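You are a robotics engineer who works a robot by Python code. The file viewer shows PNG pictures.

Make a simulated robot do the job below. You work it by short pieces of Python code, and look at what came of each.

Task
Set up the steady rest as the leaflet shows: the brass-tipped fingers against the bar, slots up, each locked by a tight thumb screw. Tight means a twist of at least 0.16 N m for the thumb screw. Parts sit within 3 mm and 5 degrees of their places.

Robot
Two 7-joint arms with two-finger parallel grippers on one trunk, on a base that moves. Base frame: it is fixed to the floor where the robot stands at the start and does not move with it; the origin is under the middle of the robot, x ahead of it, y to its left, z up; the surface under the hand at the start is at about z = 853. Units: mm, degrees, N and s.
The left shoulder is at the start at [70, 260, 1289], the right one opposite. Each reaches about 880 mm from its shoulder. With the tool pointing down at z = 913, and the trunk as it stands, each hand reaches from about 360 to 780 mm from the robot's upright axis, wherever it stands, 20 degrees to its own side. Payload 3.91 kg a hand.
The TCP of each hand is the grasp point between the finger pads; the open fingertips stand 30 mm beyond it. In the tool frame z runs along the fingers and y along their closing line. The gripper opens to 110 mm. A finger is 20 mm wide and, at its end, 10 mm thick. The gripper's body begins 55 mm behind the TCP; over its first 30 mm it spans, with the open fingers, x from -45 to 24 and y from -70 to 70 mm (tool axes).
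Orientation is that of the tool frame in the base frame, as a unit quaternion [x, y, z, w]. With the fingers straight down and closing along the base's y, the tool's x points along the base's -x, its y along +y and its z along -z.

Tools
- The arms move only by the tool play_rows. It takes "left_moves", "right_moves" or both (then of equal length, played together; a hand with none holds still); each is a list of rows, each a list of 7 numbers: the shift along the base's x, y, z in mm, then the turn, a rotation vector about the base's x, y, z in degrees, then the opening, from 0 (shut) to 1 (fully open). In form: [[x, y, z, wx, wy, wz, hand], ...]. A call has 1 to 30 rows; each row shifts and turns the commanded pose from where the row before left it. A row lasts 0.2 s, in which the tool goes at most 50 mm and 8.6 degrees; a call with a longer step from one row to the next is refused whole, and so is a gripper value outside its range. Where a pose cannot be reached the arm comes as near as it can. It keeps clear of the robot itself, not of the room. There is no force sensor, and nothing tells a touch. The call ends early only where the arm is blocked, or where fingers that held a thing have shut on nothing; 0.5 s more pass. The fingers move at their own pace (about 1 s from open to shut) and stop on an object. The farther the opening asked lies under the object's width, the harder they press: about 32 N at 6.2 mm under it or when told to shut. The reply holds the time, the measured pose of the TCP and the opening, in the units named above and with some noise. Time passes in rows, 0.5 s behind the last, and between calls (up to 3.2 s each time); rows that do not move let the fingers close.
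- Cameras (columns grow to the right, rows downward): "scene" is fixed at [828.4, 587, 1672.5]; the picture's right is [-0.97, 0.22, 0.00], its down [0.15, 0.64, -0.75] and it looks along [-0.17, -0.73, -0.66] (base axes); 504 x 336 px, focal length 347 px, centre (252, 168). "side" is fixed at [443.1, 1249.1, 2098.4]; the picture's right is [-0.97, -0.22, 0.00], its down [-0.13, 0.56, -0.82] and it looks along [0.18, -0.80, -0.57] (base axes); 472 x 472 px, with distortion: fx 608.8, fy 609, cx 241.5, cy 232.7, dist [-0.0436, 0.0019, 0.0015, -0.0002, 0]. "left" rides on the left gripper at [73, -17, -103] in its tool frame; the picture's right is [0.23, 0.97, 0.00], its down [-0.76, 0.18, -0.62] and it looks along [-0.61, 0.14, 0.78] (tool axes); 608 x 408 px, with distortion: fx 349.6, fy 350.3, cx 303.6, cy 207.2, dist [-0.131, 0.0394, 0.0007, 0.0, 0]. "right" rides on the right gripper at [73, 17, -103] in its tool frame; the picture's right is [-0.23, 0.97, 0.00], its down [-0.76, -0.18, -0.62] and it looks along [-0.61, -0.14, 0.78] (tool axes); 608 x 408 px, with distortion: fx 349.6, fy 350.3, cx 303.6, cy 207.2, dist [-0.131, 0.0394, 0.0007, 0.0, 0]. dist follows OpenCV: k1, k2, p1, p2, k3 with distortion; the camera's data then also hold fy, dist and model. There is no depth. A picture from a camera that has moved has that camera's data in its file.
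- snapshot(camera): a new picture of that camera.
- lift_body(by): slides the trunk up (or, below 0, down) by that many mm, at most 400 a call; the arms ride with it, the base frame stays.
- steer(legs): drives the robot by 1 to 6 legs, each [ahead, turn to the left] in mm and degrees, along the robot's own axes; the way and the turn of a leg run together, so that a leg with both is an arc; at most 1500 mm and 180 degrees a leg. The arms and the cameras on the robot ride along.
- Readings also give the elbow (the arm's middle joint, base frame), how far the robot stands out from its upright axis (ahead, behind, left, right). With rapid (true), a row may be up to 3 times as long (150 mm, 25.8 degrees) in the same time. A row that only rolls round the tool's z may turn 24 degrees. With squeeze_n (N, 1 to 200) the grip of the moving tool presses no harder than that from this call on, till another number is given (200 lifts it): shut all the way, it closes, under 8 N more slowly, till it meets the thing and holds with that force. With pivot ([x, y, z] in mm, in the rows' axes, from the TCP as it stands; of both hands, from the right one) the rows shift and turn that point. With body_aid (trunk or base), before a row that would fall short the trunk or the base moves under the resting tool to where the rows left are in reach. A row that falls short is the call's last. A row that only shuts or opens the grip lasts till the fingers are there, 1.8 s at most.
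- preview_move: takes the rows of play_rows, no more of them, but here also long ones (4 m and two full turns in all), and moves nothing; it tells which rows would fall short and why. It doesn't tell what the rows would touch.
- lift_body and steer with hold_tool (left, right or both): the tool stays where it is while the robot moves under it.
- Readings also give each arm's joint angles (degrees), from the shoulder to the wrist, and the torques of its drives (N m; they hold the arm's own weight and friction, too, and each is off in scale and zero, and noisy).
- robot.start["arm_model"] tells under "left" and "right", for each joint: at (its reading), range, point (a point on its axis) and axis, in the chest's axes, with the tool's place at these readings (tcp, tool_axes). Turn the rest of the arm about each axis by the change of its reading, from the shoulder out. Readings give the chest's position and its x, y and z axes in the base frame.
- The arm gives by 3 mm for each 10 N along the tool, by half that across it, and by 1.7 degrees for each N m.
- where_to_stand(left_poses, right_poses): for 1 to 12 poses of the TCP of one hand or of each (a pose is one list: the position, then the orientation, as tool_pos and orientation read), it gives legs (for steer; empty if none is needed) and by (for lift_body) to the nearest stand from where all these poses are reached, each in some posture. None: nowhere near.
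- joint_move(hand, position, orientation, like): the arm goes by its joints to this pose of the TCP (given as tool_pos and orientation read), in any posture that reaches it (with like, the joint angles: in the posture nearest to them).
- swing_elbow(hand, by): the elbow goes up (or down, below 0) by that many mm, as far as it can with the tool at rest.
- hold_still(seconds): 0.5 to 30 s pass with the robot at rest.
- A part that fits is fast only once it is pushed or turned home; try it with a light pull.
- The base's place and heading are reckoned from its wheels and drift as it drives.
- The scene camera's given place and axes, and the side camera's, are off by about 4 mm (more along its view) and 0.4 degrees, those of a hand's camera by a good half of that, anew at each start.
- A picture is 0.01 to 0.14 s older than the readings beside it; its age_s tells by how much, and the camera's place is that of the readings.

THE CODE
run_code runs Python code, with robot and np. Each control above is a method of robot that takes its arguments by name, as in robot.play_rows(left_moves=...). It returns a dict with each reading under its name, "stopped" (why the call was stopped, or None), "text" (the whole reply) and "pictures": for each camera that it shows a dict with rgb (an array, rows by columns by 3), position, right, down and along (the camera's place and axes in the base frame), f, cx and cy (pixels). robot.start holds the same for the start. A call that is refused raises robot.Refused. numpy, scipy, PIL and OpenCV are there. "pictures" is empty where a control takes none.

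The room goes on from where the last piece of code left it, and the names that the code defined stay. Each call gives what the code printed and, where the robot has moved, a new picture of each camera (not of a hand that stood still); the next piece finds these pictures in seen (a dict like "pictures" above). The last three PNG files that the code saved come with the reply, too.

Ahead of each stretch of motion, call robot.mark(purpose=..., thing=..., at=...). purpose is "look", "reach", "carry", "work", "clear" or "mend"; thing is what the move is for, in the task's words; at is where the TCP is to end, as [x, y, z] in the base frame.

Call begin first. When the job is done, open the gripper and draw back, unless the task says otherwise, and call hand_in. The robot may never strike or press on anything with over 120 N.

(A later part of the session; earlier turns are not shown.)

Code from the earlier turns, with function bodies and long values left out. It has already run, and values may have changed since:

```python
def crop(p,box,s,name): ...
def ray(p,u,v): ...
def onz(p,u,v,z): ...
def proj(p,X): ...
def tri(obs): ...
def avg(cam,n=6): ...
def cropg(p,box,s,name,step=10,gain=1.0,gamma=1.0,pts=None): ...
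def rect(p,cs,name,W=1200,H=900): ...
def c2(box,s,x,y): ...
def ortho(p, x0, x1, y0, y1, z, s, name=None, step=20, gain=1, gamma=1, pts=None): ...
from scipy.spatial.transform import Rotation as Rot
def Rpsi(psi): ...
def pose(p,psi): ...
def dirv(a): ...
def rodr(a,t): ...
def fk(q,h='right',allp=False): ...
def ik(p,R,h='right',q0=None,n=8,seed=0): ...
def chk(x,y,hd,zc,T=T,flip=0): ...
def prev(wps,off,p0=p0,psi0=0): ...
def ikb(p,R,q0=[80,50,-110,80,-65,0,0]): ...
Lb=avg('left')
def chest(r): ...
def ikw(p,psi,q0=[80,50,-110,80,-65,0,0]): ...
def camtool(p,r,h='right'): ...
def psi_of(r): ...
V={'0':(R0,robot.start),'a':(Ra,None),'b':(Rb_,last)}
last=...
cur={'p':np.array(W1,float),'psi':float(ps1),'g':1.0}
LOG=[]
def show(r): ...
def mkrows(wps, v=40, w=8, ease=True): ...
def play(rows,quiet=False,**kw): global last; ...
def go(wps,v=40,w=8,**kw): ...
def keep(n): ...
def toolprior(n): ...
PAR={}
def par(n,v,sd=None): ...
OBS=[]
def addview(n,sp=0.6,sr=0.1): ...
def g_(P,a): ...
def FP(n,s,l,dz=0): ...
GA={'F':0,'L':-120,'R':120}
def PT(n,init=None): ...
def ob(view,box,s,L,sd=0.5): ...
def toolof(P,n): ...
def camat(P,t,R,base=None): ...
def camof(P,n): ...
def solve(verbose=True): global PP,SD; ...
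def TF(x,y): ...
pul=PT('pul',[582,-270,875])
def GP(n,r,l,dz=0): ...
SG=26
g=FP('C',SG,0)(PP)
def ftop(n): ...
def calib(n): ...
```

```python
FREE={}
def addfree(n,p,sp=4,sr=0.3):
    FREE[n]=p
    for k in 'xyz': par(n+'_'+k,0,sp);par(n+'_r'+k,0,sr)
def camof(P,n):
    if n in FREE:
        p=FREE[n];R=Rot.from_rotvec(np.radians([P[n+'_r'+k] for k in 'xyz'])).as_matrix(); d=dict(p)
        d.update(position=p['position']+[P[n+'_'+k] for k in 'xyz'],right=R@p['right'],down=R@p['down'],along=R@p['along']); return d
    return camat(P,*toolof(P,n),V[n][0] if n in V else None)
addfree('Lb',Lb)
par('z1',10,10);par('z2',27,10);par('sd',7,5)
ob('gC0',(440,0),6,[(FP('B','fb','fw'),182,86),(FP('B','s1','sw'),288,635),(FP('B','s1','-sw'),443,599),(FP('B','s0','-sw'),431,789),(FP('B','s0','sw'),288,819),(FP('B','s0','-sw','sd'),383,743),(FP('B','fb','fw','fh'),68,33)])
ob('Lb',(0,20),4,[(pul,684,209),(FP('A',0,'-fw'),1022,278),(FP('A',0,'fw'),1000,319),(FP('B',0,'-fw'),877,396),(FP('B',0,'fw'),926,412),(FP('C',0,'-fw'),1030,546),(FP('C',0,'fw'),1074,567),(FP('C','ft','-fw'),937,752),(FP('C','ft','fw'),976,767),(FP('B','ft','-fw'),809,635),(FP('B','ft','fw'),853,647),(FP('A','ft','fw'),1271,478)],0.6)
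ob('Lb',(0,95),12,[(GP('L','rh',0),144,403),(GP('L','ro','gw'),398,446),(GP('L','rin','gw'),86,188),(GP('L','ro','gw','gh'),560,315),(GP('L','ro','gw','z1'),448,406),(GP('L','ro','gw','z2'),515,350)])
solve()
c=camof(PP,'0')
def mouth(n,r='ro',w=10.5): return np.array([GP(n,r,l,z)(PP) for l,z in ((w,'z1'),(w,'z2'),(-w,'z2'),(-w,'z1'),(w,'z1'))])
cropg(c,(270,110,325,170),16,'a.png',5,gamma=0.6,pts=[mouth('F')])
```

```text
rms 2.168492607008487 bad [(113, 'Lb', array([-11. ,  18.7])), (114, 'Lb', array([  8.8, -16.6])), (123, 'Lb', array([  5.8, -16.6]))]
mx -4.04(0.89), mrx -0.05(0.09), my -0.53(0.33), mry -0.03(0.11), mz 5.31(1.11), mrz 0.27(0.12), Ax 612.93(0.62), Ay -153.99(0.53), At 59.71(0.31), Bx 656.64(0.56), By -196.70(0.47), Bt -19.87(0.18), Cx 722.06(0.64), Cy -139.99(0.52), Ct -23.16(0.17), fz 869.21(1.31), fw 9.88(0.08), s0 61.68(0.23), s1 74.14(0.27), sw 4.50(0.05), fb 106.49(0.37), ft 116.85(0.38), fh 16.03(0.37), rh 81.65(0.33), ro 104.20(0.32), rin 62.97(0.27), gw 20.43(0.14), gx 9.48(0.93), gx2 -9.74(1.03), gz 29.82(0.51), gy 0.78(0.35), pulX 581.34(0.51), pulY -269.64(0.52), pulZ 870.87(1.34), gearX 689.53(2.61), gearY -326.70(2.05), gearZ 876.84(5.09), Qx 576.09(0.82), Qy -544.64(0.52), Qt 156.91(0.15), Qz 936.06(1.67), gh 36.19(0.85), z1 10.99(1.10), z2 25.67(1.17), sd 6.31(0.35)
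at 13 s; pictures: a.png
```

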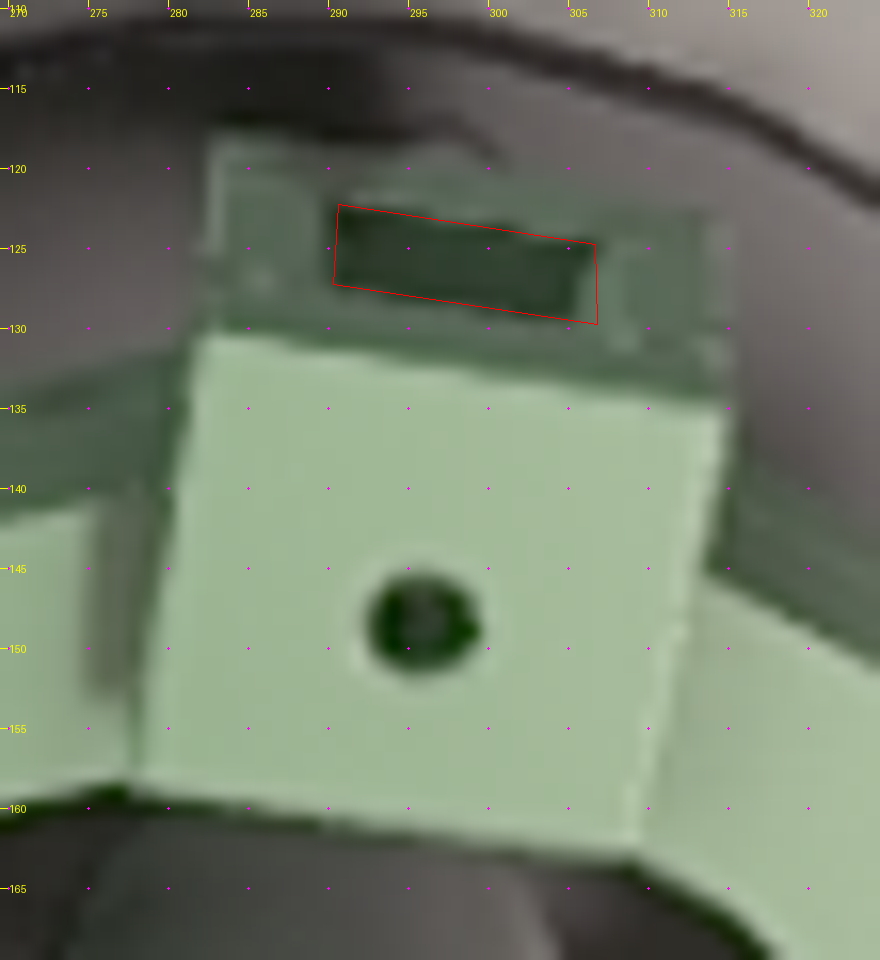

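```python
o=OBS
o[113],o[114]=(o[113][0],o[114][1],*o[113][2:]),(o[114][0],o[113][1],*o[114][2:]); o[123]=(o[123][0],FP('A','ft','-fw'),*o[123][2:])
solve()
def gpos(n,r,z): 
    p=GP(n,r,0)(PP); p[2]=z; return p
zi=885+(PP['Qz']-18.3)-(PP['fz']-8); print(zi)
psF=PP['Qt']
robot.mark(purpose='carry',thing='first brass-tipped finger',at=list(map(float,gpos('F',210,zi))))
s=cur['p'].copy()
wps=[(s+[0,0,8],cur['psi'],0,8),(s+[-5,-3,40],cur['psi'],0,20),(s+[-40,-28,62],cur['psi'],0,30),(gpos('F',212,zi+3)-75*dirv(psF+90),psF,0,40),(gpos('F',216,zi)-20*dirv(psF+90),psF,0,28),(gpos('F',210,zi),psF,0,11)]
rows=mkrows(wps); print(len(rows),robot.preview_move(right_moves=rows)['text'])
r=play(rows); p=keep('Fpre'); print(toolprior('Fpre')[2])
S1=avg('scene');D1=avg('side')
cropg(S1,(240,70,330,150),12,'a.png',10)
im=np.stack([V['gC1'][0]['rgb'][...,1],V['Fpre'][0]['rgb'][...,1],V['Fpre'][0]['rgb'][...,1]],-1)
cropg({'rgb':im},(200,0,400,240),4,'b.png',20)
```

```text
rms 0.6378514199899802 bad [(123, 'Lb', array([-3.9, -1.4]))]
mx -4.16(0.88), mrx -0.03(0.09), my -0.48(0.33), mry -0.02(0.11), mz 5.09(1.12), mrz 0.25(0.12), Ax 612.76(0.60), Ay -153.86(0.51), At 60.02(0.30), Bx 656.40(0.55), By -196.69(0.47), Bt -19.87(0.18), Cx 721.86(0.64), Cy -139.87(0.52), Ct -23.15(0.17), fz 869.16(1.32), fw 9.93(0.08), s0 61.73(0.23), s1 74.22(0.26), sw 4.50(0.05), fb 106.61(0.37), ft 117.09(0.37), fh 16.17(0.37), rh 81.96(0.33), ro 104.53(0.32), rin 63.22(0.27), gw 20.51(0.14), gx 9.32(0.93), gx2 -9.92(1.03), gz 29.77(0.51), gy 0.83(0.35), pulX 581.31(0.51), pulY -269.67(0.52), pulZ 871.06(1.35), gearX 689.51(2.61), gearY -326.62(2.05), gearZ 876.80(5.09), Qx 576.67(0.80), Qy -544.84(0.52), Qt 156.92(0.15), Qz 934.68(1.65), gh 36.30(0.87), z1 10.97(1.10), z2 25.61(1.17), sd 6.35(0.35)
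940.2168978859427
19 every row is in reach
clock: 15.2
left_tool_pos: [500.5, -86.6, 1262.8]
left_orientation: [0.088, 0.996, -0.001, 0.001]
left_opening: 109.9
left_joint angles: [125.6, -1.8, -90.9, 123.8, -66.8, 27.9, -138.8]
left_joint torques: [17.82, 3.64, 6.92, -3.45, 0.01, -0.06, -0.01]
left_elbow: [596.5, 129.9, 1588.0]
right_tool_pos: [673.3, -200.8, 946.7]
right_orientation: [0.979, -0.203, 0.0, 0.001]
right_opening: 0.0
right_joint angles: [86.6, 8.6, -119.4, 87.5, -60.0, -2.1, 2.4]
right_joint torques: [24.52, 0.93, 3.71, -0.89, 0.03, -0.17, -0.09]
right_elbow: [578.0, -382.2, 1332.0]
right joints allow a turn about the tool's z of: [180.0, -180.0]
trunk travel left (down, up): [-879.0, 61.0]
robot x, y, heading: [188.8, -16.3, -10.2]
stands out: [603.0, 284.0, 323.0, 363.0]
chest position: [190.6, -15.5, 1369.2]
chest axes: [[0.9843, -0.1765, -0.0003], [0.1765, 0.9843, -0.0009], [0.0004, 0.0008, 1.0]]
stopped in row 7 (right hand): the held thing left the tool; the commanded pose is now the measured one
t 15.2 stop stopped in row 7 (right hand): the held thing left the tool; the commanded pose is now the measured one pos [673.3, -200.8, 946.7] err [289.82 261.7    6.48] psi 156.57 (156.92) tilt [-0.02 -0.11] open 0.0
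   q [86.6, 8.6, -119.4, 87.5, -60.0, -2.1, 2.4] tau [24.52, 0.93, 3.71, -0.89, 0.03, -0.17, -0.09]
[array([ 673.72, -200.48,  945.93]), array([ 673.3, -200.8,  946.7]), array([ 383.48, -462.5 ,  940.22])]
at 15 s; pictures: scene, right, side, a.png, b.png
```

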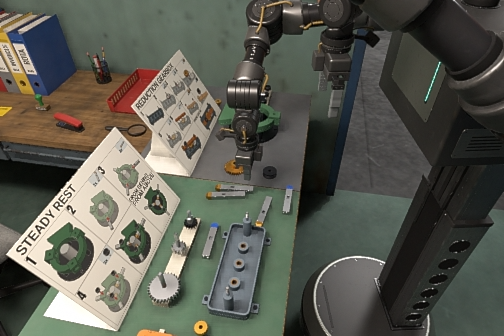

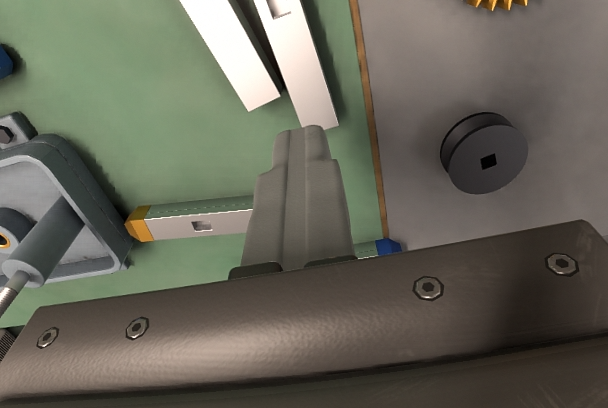

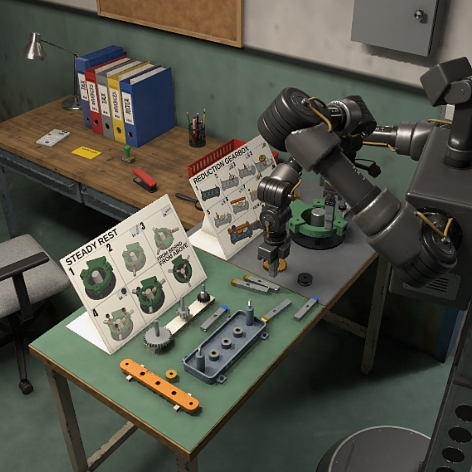

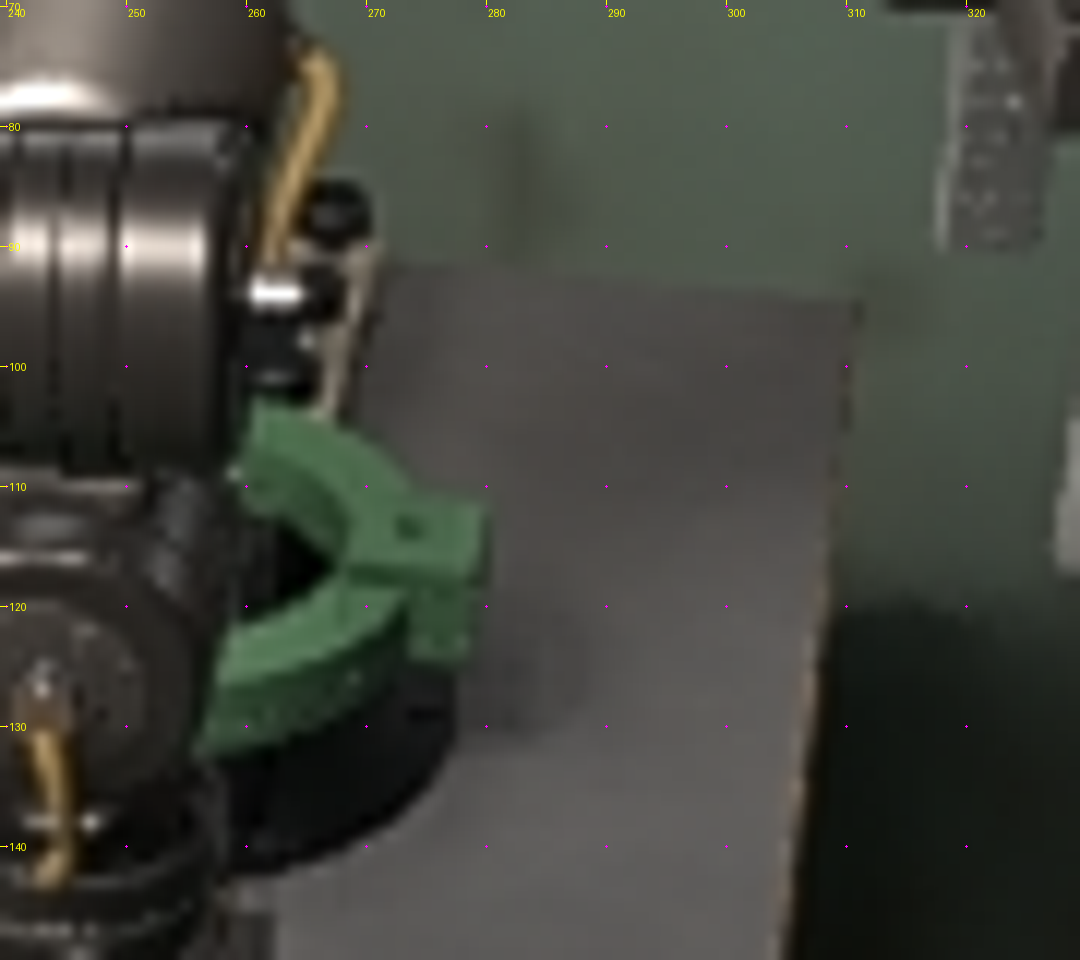

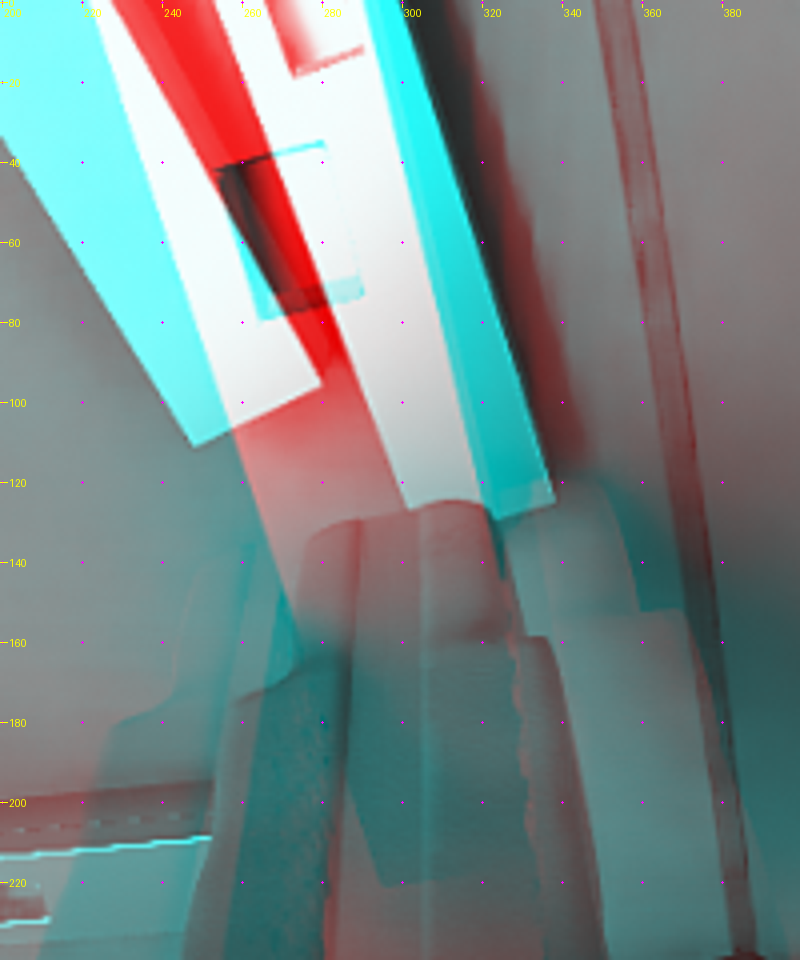

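```python
cur['p']=np.array(last['right_tool_pos'],float);cur['psi']=psi_of(last)
V['drop']=(V['Fpre'][0],V['Fpre'][1]); del V['Fpre']
L1=avg('left')
cropg(L1,(160,60,340,230),6,'a.png',10)
cropg(S1,(195,165,300,235),10,'b.png',10)
cropg(D1,(215,255,325,325),10,'c.png',10)
```

```text
at 15 s; pictures: a.png, b.png, c.png
```

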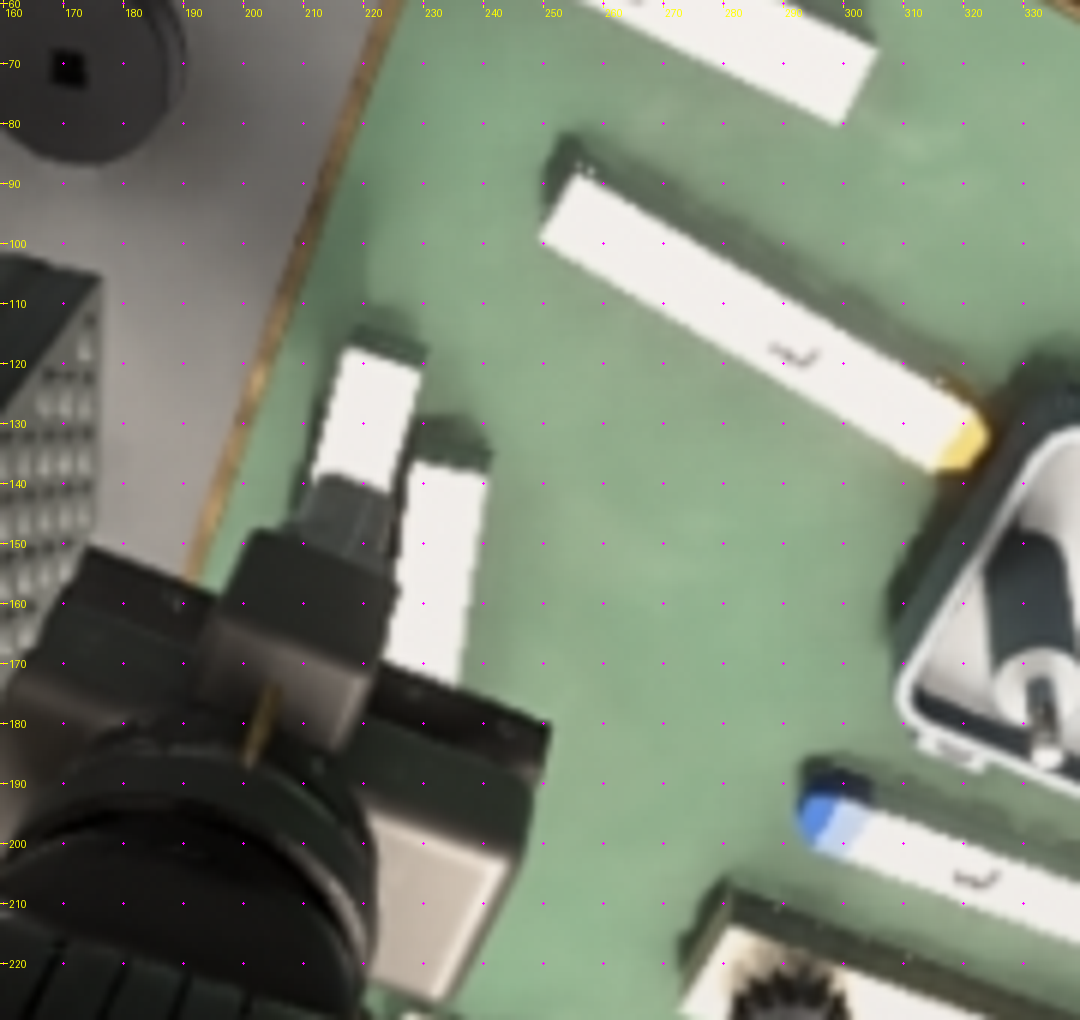

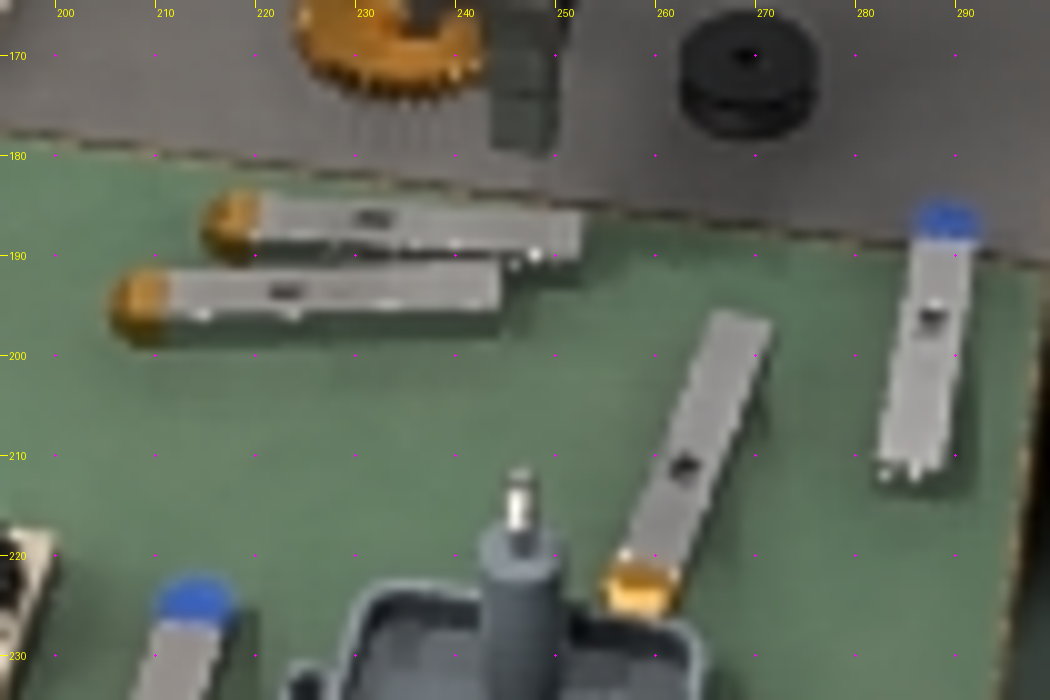

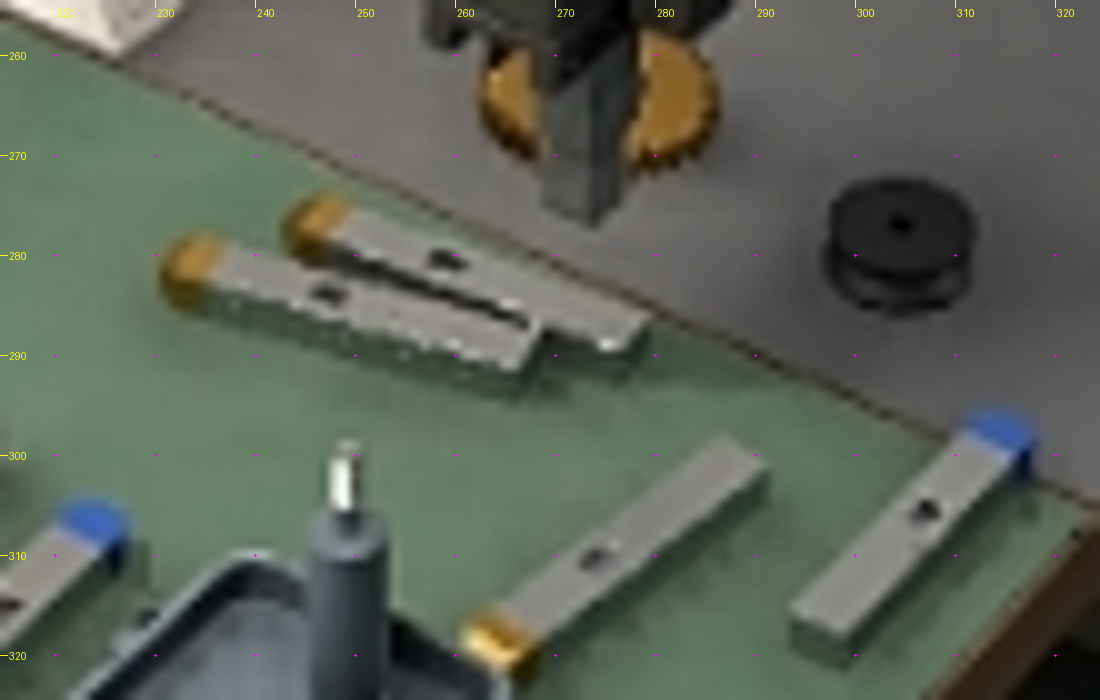

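```python
cropg(V['drop'][0],(170,0,370,190),6,'a.png',10)
cropg(V['drop'][0],(110,140,530,260),3.5,'b.png',20)
for c_,r_ in LOG: print(r_['clock'],r_['right_joint torques'],r_['right_opening'])
```

```text
11.1 [26.52, 1.56, 2.62, -2.06, 0.21, -0.31, 0.0] 49.8
12.5 [26.51, 0.08, 2.25, -1.91, 0.07, -0.31, -0.03] 39.9
13.2 [25.95, -0.99, 2.0, -1.96, 0.11, -0.29, 0.0] 19.7
15.2 [24.52, 0.93, 3.71, -0.89, 0.03, -0.17, -0.09] 0.0
at 15 s; pictures: a.png, b.png
```

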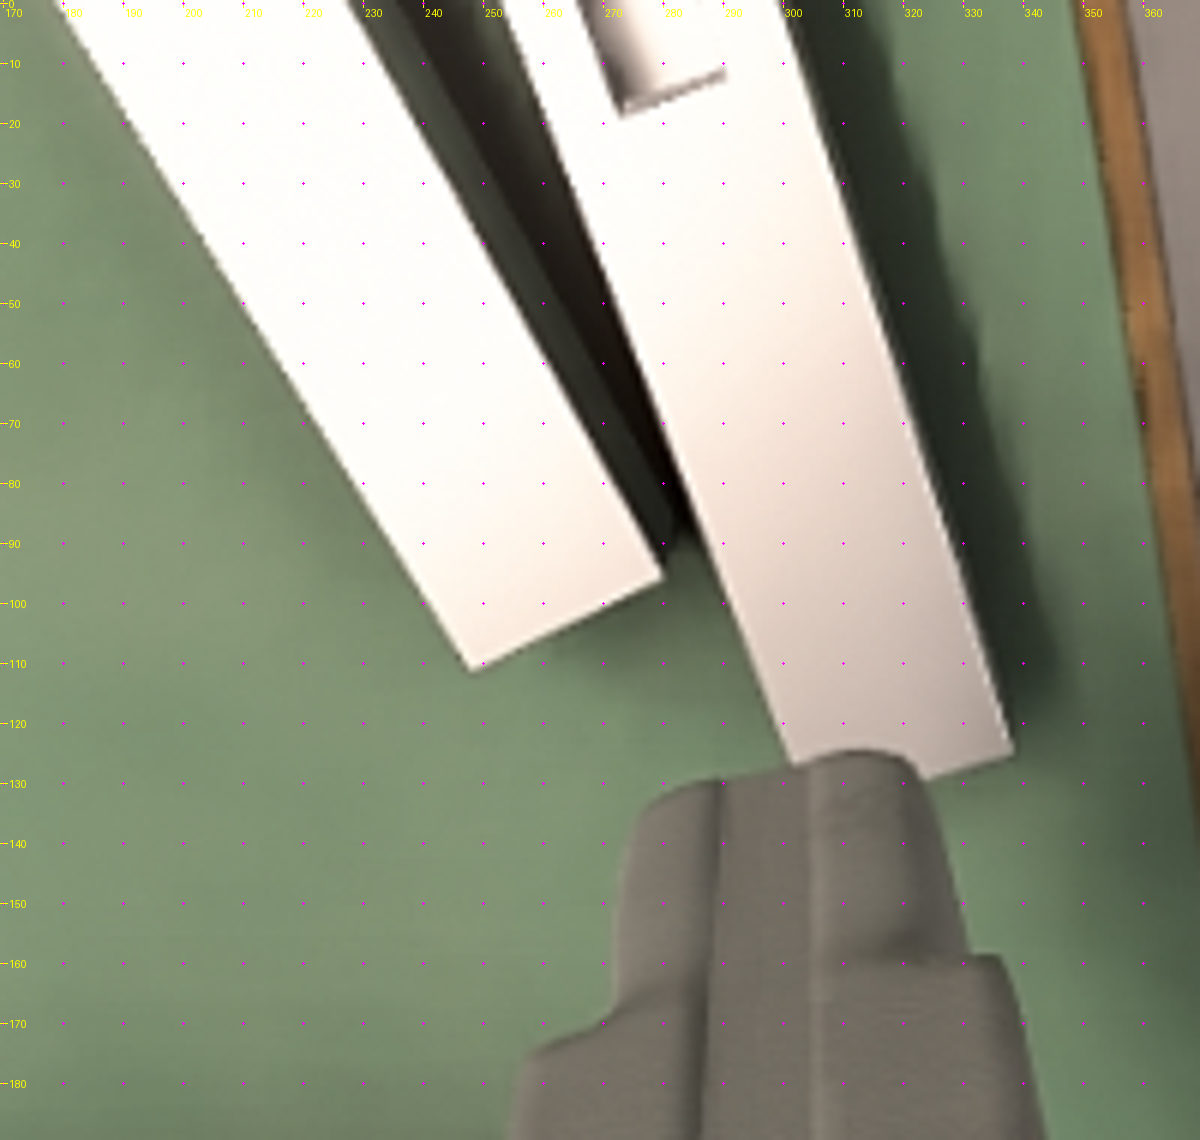

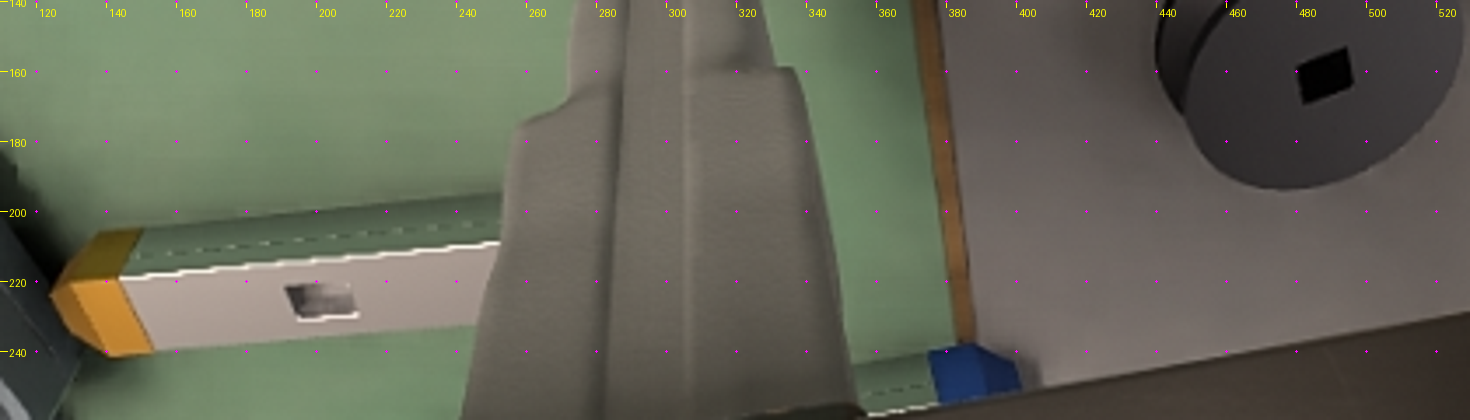

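```python
del OBS[123]
addview('drop')
for n,(x,y,t) in dict(D=(686,-180,-11),E=(656,-197,-20)).items(): par(n+'x',x,20);par(n+'y',y,20);par(n+'t',t,10)
def edge(n,l): return (FP(n,0,l),FP(n,80,l))
ob('drop',(170,0),6,[(FP('D',0,'fw'),470,672),(FP('D',0,'-fw'),665,578),(edge('D','fw'),56,4),(edge('D','-fw'),346,4),(FP('E',0,'-fw'),1016,752),(edge('E','fw'),505,4),(edge('E','fw'),790,760),(edge('E','-fw'),783,4),(FP('E','s0','sw'),621,120),(FP('E','s0','-sw'),729,79)])
ob('drop',(110,140),3.5,[(pul,1325,75),(FP('A','s1','-sw'),284,286),(FP('A','s0','-sw'),347,281),(FP('A','s0','sw'),360,317),(FP('A','s1','sw'),298,322),(FP('A','fb','-fw'),118,276),(FP('A','fb','fw'),155,352),(FP('A','ft','-fw'),70,281),(FP('A','ft','fw'),108,357),(FP('A','fb','-fw','fh'),144,228)])
solve()
for s in (0,40,51,61,71):
    q=FP('D',s,-10)(PP)-FP('E',0,10)(PP); print(s,q@dirv(PP['Et']+90),q@dirv(PP['Et']))
# finger's outline in the tool frame
cT=camof(PP,'T')
def onx(u,v,x):
    o,d=ray(cT,u,v);return o+d*(x-o[0])/d[0]
for x,y in ((915,762),(968,950),(1000,955),(1046,1135),(645,805),(612,1015),(520,1058),(510,1135),(762,773)):
    print((x,y),onx(*c2((170,0),6,x,y),9),onx(*c2((170,0),6,x,y),5))
```

```text
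rms 0.5734520296069967 bad []
mx -4.43(0.84), mrx -0.07(0.08), my -0.58(0.32), mry 0.02(0.11), mz 5.12(1.11), mrz 0.24(0.12), Ax 612.53(0.58), Ay -153.63(0.46), At 59.60(0.26), Bx 656.47(0.54), By -196.58(0.42), Bt -19.88(0.18), Cx 721.87(0.64), Cy -139.86(0.48), Ct -23.15(0.17), fz 869.19(1.29), fw 9.90(0.06), s0 61.58(0.21), s1 74.07(0.25), sw 4.50(0.05), fb 106.45(0.34), ft 116.82(0.36), fh 15.91(0.31), rh 81.86(0.33), ro 104.43(0.31), rin 63.14(0.27), gw 20.49(0.14), gx 9.16(0.89), gx2 -10.07(0.99), gz 29.79(0.51), gy 0.81(0.35), pulX 581.32(0.47), pulY -269.47(0.44), pulZ 870.92(1.30), gearX 689.42(2.60), gearY -326.50(2.04), gearZ 876.83(5.08), Qx 576.55(0.76), Qy -544.66(0.49), Qt 156.92(0.15), Qz 934.88(1.64), gh 36.32(0.86), z1 11.01(1.10), z2 25.68(1.18), sd 6.34(0.35), Dx 685.93(0.60), Dy -184.43(0.50), Dt -10.68(0.31), Ex 655.13(0.57), Ey -199.84(0.48), Et -18.03(0.26)
0 4.26852120678142 25.797387036032546
40 9.383982102716864 65.46893930994992
51 10.790733849099091 76.37861618527712
61 12.069599073082946 86.29650425375651
71 13.348464297066794 96.21439232223577
(915, 762) [ 9.    9.75 26.99] [ 5.    9.3  35.37]
(968, 950) [ 9.   11.64  2.39] [ 5.   11.31  9.13]
(1000, 955) [ 9.   13.34  1.2 ] [ 5.   13.13  7.85]
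(1046, 1135) [  9.    14.27 -15.98] [  5.    14.13 -10.48]
(645, 805) [ 9.   -8.55 29.32] [  5.   -10.23  37.86]
(612, 1015) [ 9.   -8.87  3.24] [  5.   -10.57  10.03]
(520, 1058) [  9.   -14.08   0.67] [  5.   -16.13   7.29]
(510, 1135) [  9.   -13.8   -6.86] [  5.   -15.83  -0.74]
(762, 773) [ 9.   -0.51 30.27] [ 5.   -1.65 38.87]
at 15 s; pictures: none, as the robot has not moved
```

```python
def play(rows,quiet=False,**kw):
    global last
    for i in range(0,len(rows),30):
        ch=rows[i:i+30]; r=robot.play_rows(right_moves=ch,**kw); last=r
        a=np.array(ch); old=cur['psi']; cur['p']=cur['p']+a[:,:3].sum(0); cur['psi']+=a[:,5].sum(); cur['g']=a[-1,6]
        if r['stopped']:
            print(r['text']); cur['p']=np.array(r['right_tool_pos'],float); m=(old+cur['psi'])/2; cur['psi']=m+(psi_of(r)-m+180)%360-180
        LOG.append((dict(cur),r))
        if r['stopped']: break
    if not quiet: show(r)
    return r
def fpos(n,s,l,z):
    p=FP(n,s,l)(PP);p[2]=z;return p
psD=PP['Dt']+180
robot.mark(purpose='mend',thing='first brass-tipped finger',at=list(map(float,fpos('D',61,2,884.5))))
op=27/110
r=go([(fpos('D',75,1.5,925),psD,op,30),(fpos('D',91,1.2,904),psD,op,14)])
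p=keep('hD'); print(toolprior('hD')[2])
def fout(n): return np.array([FP(n,s,l)(PP) for s,l in ((0,10),(40,10),(80,10),(117,10),(117,-10),(80,-10),(40,-10),(0,-10),(0,10))])
cropg(calib('hD'),(200,20,440,260),4.5,'a.png',20,pts=[fout('D'),fout('E')])
```

```text
t 16.5 stop None pos [775.9, -200.7, 904.4] err [ 0.33 -0.58  0.4 ] psi 169.22 (169.32) tilt [-0.14 -0.22] open 26.9
   q [80.5, -5.7, -128.9, 46.7, -54.7, 17.3, -28.0] tau [27.66, 0.58, 1.62, -2.85, 0.21, -0.3, -0.04]
[array([ 775.48, -199.49,  905.69]), array([ 775.9, -200.7,  904.4]), array([ 775.57, -200.12,  904.  ])]
at 17 s; pictures: scene, right, side, a.png
```

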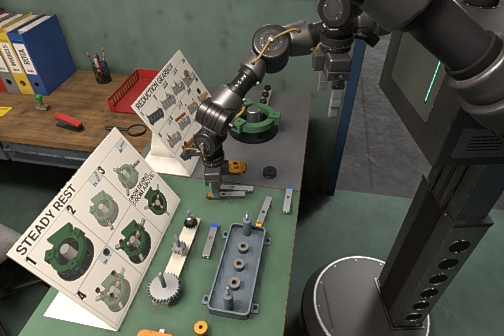

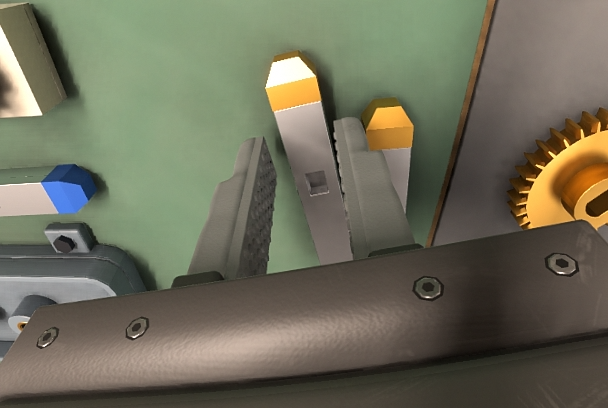

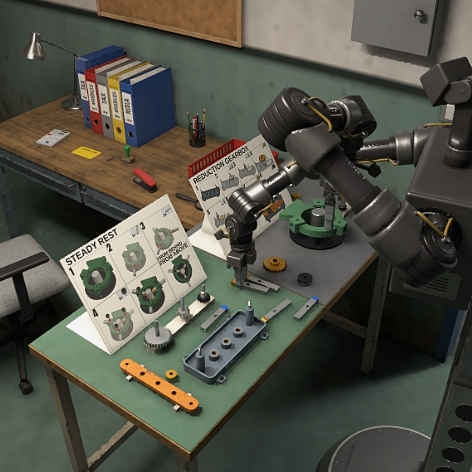

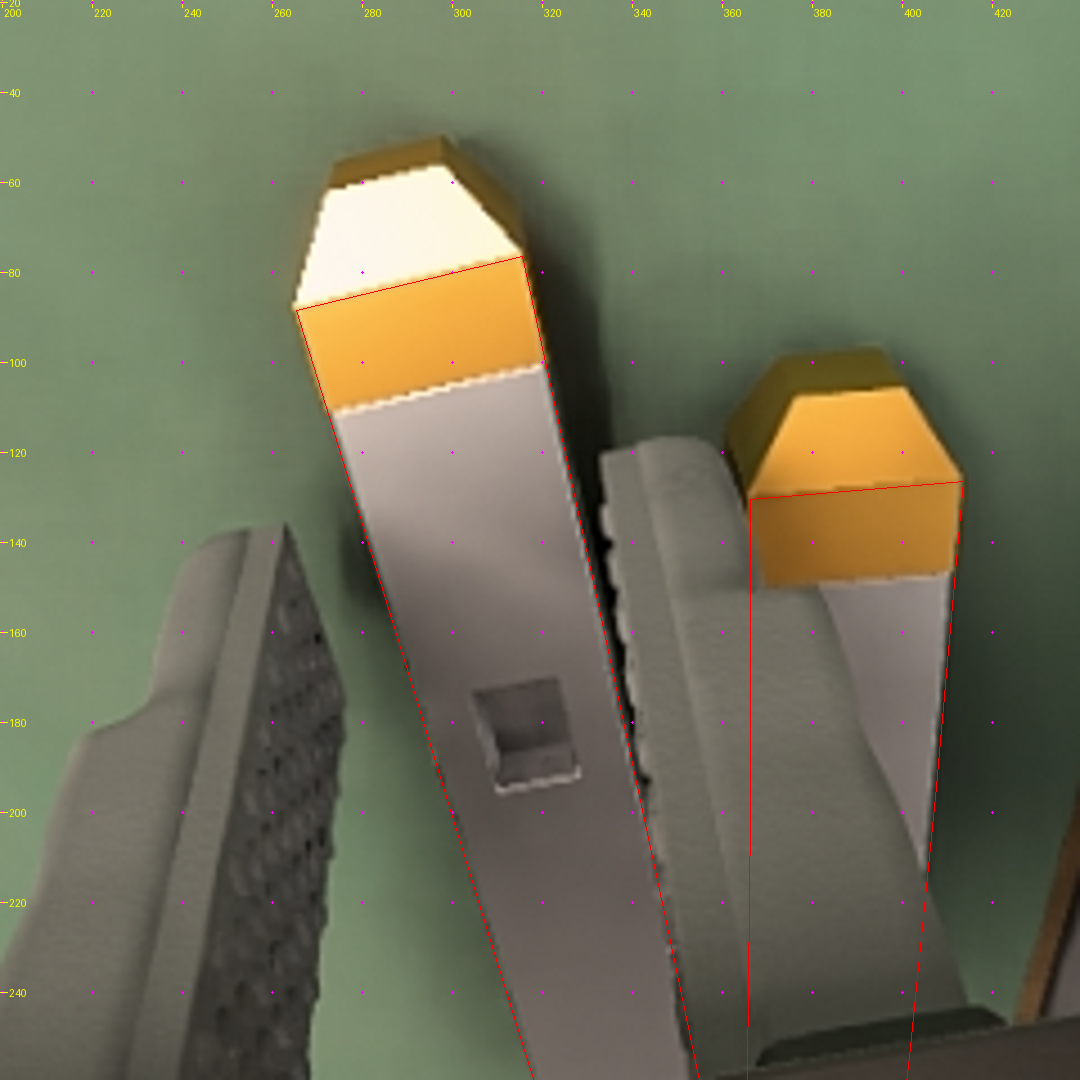

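```python
addview('hD');par('fl',126,5);par('tw',5,3);par('tz',4,3)
ob('hD',(200,20),4.5,[(FP('D','ft','fw'),294,310),(FP('D','ft','-fw'),524,254),(FP('D','fb','fw'),328,414),(FP('D','fb','-fw'),546,366),(FP('D','s1','sw'),471,691),(FP('D','s1','-sw'),558,677),(FP('D','s0','-sw'),582,776),(FP('D','s0','sw'),498,793),
 (FP('E','ft','fw'),748,497),(FP('E','ft','-fw'),964,479),(FP('E','fb','-fw'),952,572),(FP('D','fl','tw','tz'),327,190),(FP('D','fl','-tw','tz'),444,164),(FP('E','fl','tw','tz'),794,397),(FP('E','fl','-tw','tz'),906,386)])
solve(False);print({k:round(PP[k],2) for k in ('fl','tw','tz','Dx','Dy','Dt','hD_x','hD_y','hD_z')})
r=go([(fpos('D',89,1.3,888),psD,op,8),(fpos('D',75,2.0,884.3),psD,op,8),(fpos('D',61.5,2.6,884.3),psD,op,7)])
r=play([[0,0,0,0,0,0,0.0]]*2); keep('gD1'); gD=dict(cur); print(toolprior('gD1')[2])
```

```text
rms 0.5861213268578628 bad []
{'fl': np.float64(124.82), 'tw': np.float64(5.17), 'tz': np.float64(3.67), 'Dx': np.float64(686.04), 'Dy': np.float64(-184.34), 'Dt': np.float64(-10.74), 'hD_x': np.float64(-0.3), 'hD_y': np.float64(0.03), 'hD_z': np.float64(0.19)}
t 18.3 stop None pos [746.1, -192.8, 884.3] err [-0.85  0.44  0.  ] psi 169.09 (169.32) tilt [ 0.09 -0.24] open 26.9
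   q [78.3, -2.6, -124.4, 54.1, -55.5, 8.8, -26.2] tau [26.36, 0.11, 2.24, -2.24, 0.1, -0.23, -0.11]
t 19.3 stop None pos [746.2, -192.9, 884.1] err [-0.75  0.34 -0.2 ] psi 169.67 (169.32) tilt [ 0.08 -0.35] open 20.0
   q [78.4, -2.7, -124.6, 54.1, -55.4, 8.9, -26.5] tau [26.93, -0.01, 2.2, -2.29, 0.24, -0.08, -0.14]
[array([ 747.12, -194.19,  883.62]), array([ 746.2, -192.9,  884.1]), array([ 746.95, -193.24,  884.3 ])]
at 19 s; pictures: scene, right, side
```

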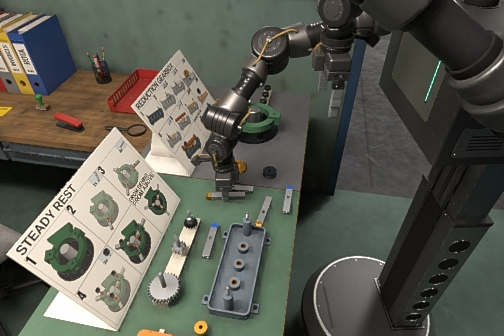

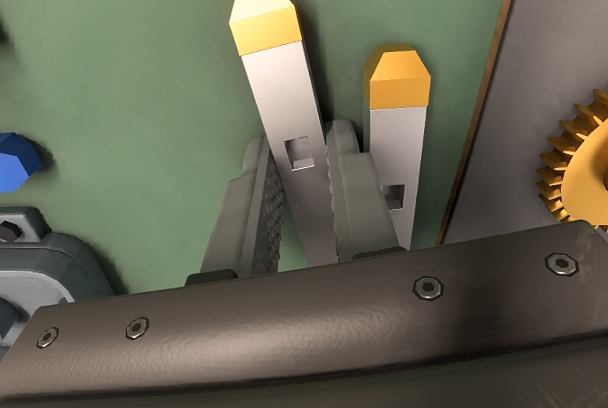

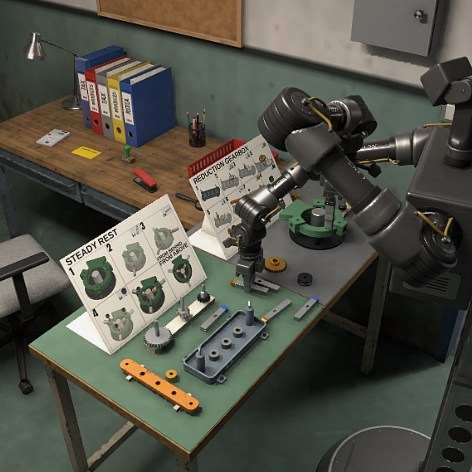

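```python
zi=884.3+(PP['Qz']-18.3)-(PP['fz']-8); print(zi)
robot.mark(purpose='carry',thing='first brass-tipped finger',at=list(map(float,gpos('F',118,zi))))
s=cur['p'].copy()
r=go([(s+[0,0,4],cur['psi'],0,4),(s+[0,0,24],cur['psi'],0,10)]); keep('gD2')
def diff(a,b,box=(200,0,400,240),s=4,name='b.png'):
    im=np.stack([V[a][0]['rgb'][...,1],V[b][0]['rgb'][...,1],V[b][0]['rgb'][...,1]],-1)
    cropg({'rgb':im},box,s,name,20)
diff('gD1','gD2')
```

```text
939.8865869723908
t 20.3 stop None pos [745.7, -195.4, 909.2] err [-1.25 -2.16  0.9 ] psi 169.67 (169.32) tilt [ 0.09 -0.24] open 20.0
   q [81.3, -0.9, -122.7, 59.1, -57.4, 8.1, -24.8] tau [27.71, -0.03, 2.86, -2.13, 0.1, -0.16, -0.1]
at 20 s; pictures: scene, right, side, b.png
```

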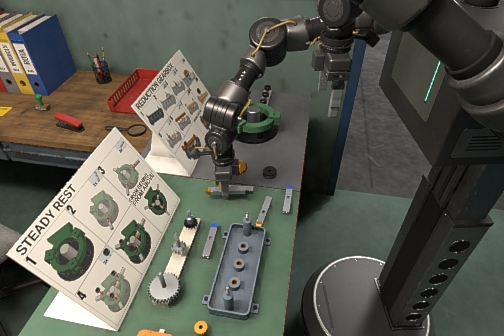

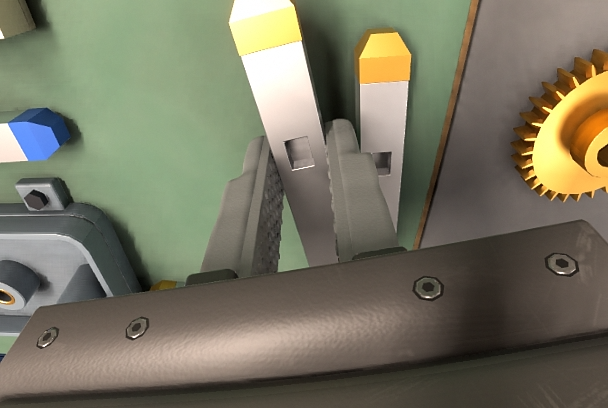

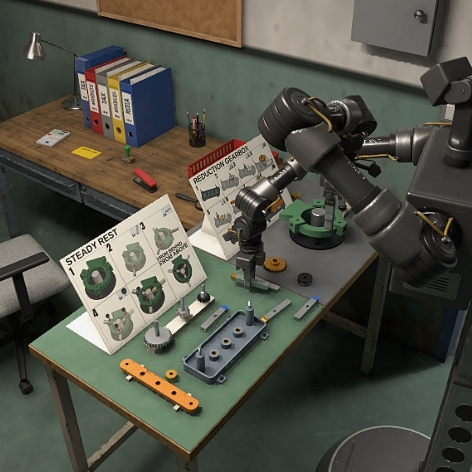

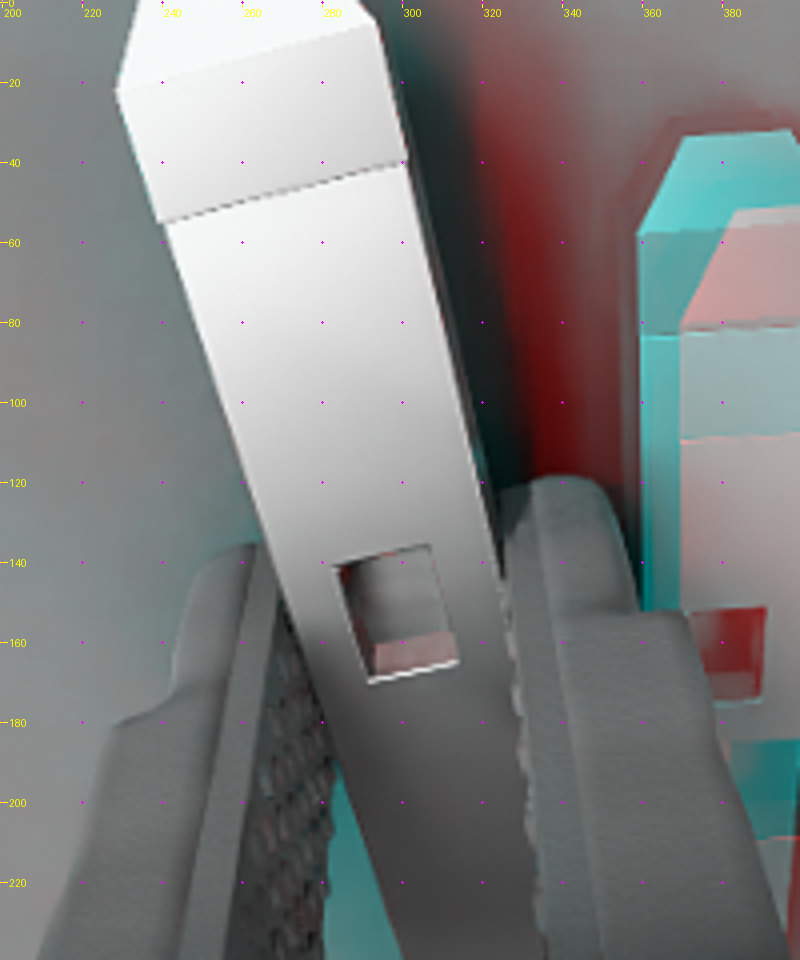

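```python
psF=PP['Qt']; s=cur['p'].copy()
wps=[(s+[-6,-3,14],cur['psi'],0,20),(s+[-30,-14,30],cur['psi']-2,0,30),(gpos('F',182,zi+3)-75*dirv(psF+90),psF,0,36),(gpos('F',180,zi)-20*dirv(psF+90),psF,0,28),(gpos('F',172,zi),psF,0,11)]
rows=mkrows(wps); print(len(rows),robot.preview_move(right_moves=rows)['text'])
r=play(rows); p=keep('Fpre'); print(toolprior('Fpre')[2])
S1=avg('scene');D1=avg('side')
cropg(S1,(240,70,330,150),12,'a.png',10)
cropg(D1,(310,190,400,270),12,'c.png',10)
diff('gD1','Fpre')
```

```text
17 every row is in reach
t 24.9 stop None pos [416.8, -477.6, 940.3] err [-1.44 -0.29  0.41] psi 157.16 (156.92) tilt [-0.07  0.25] open 20.0
   q [82.0, 68.3, -123.4, 126.3, -56.6, -25.1, -26.1] tau [13.81, 2.87, 3.22, 2.81, 0.09, -0.21, -0.03]
[array([ 417.46, -477.73,  941.29]), array([ 416.8, -477.6,  940.3]), array([ 418.24, -477.31,  939.89])]
at 25 s; pictures: scene, right, side, a.png, c.png, b.png
```

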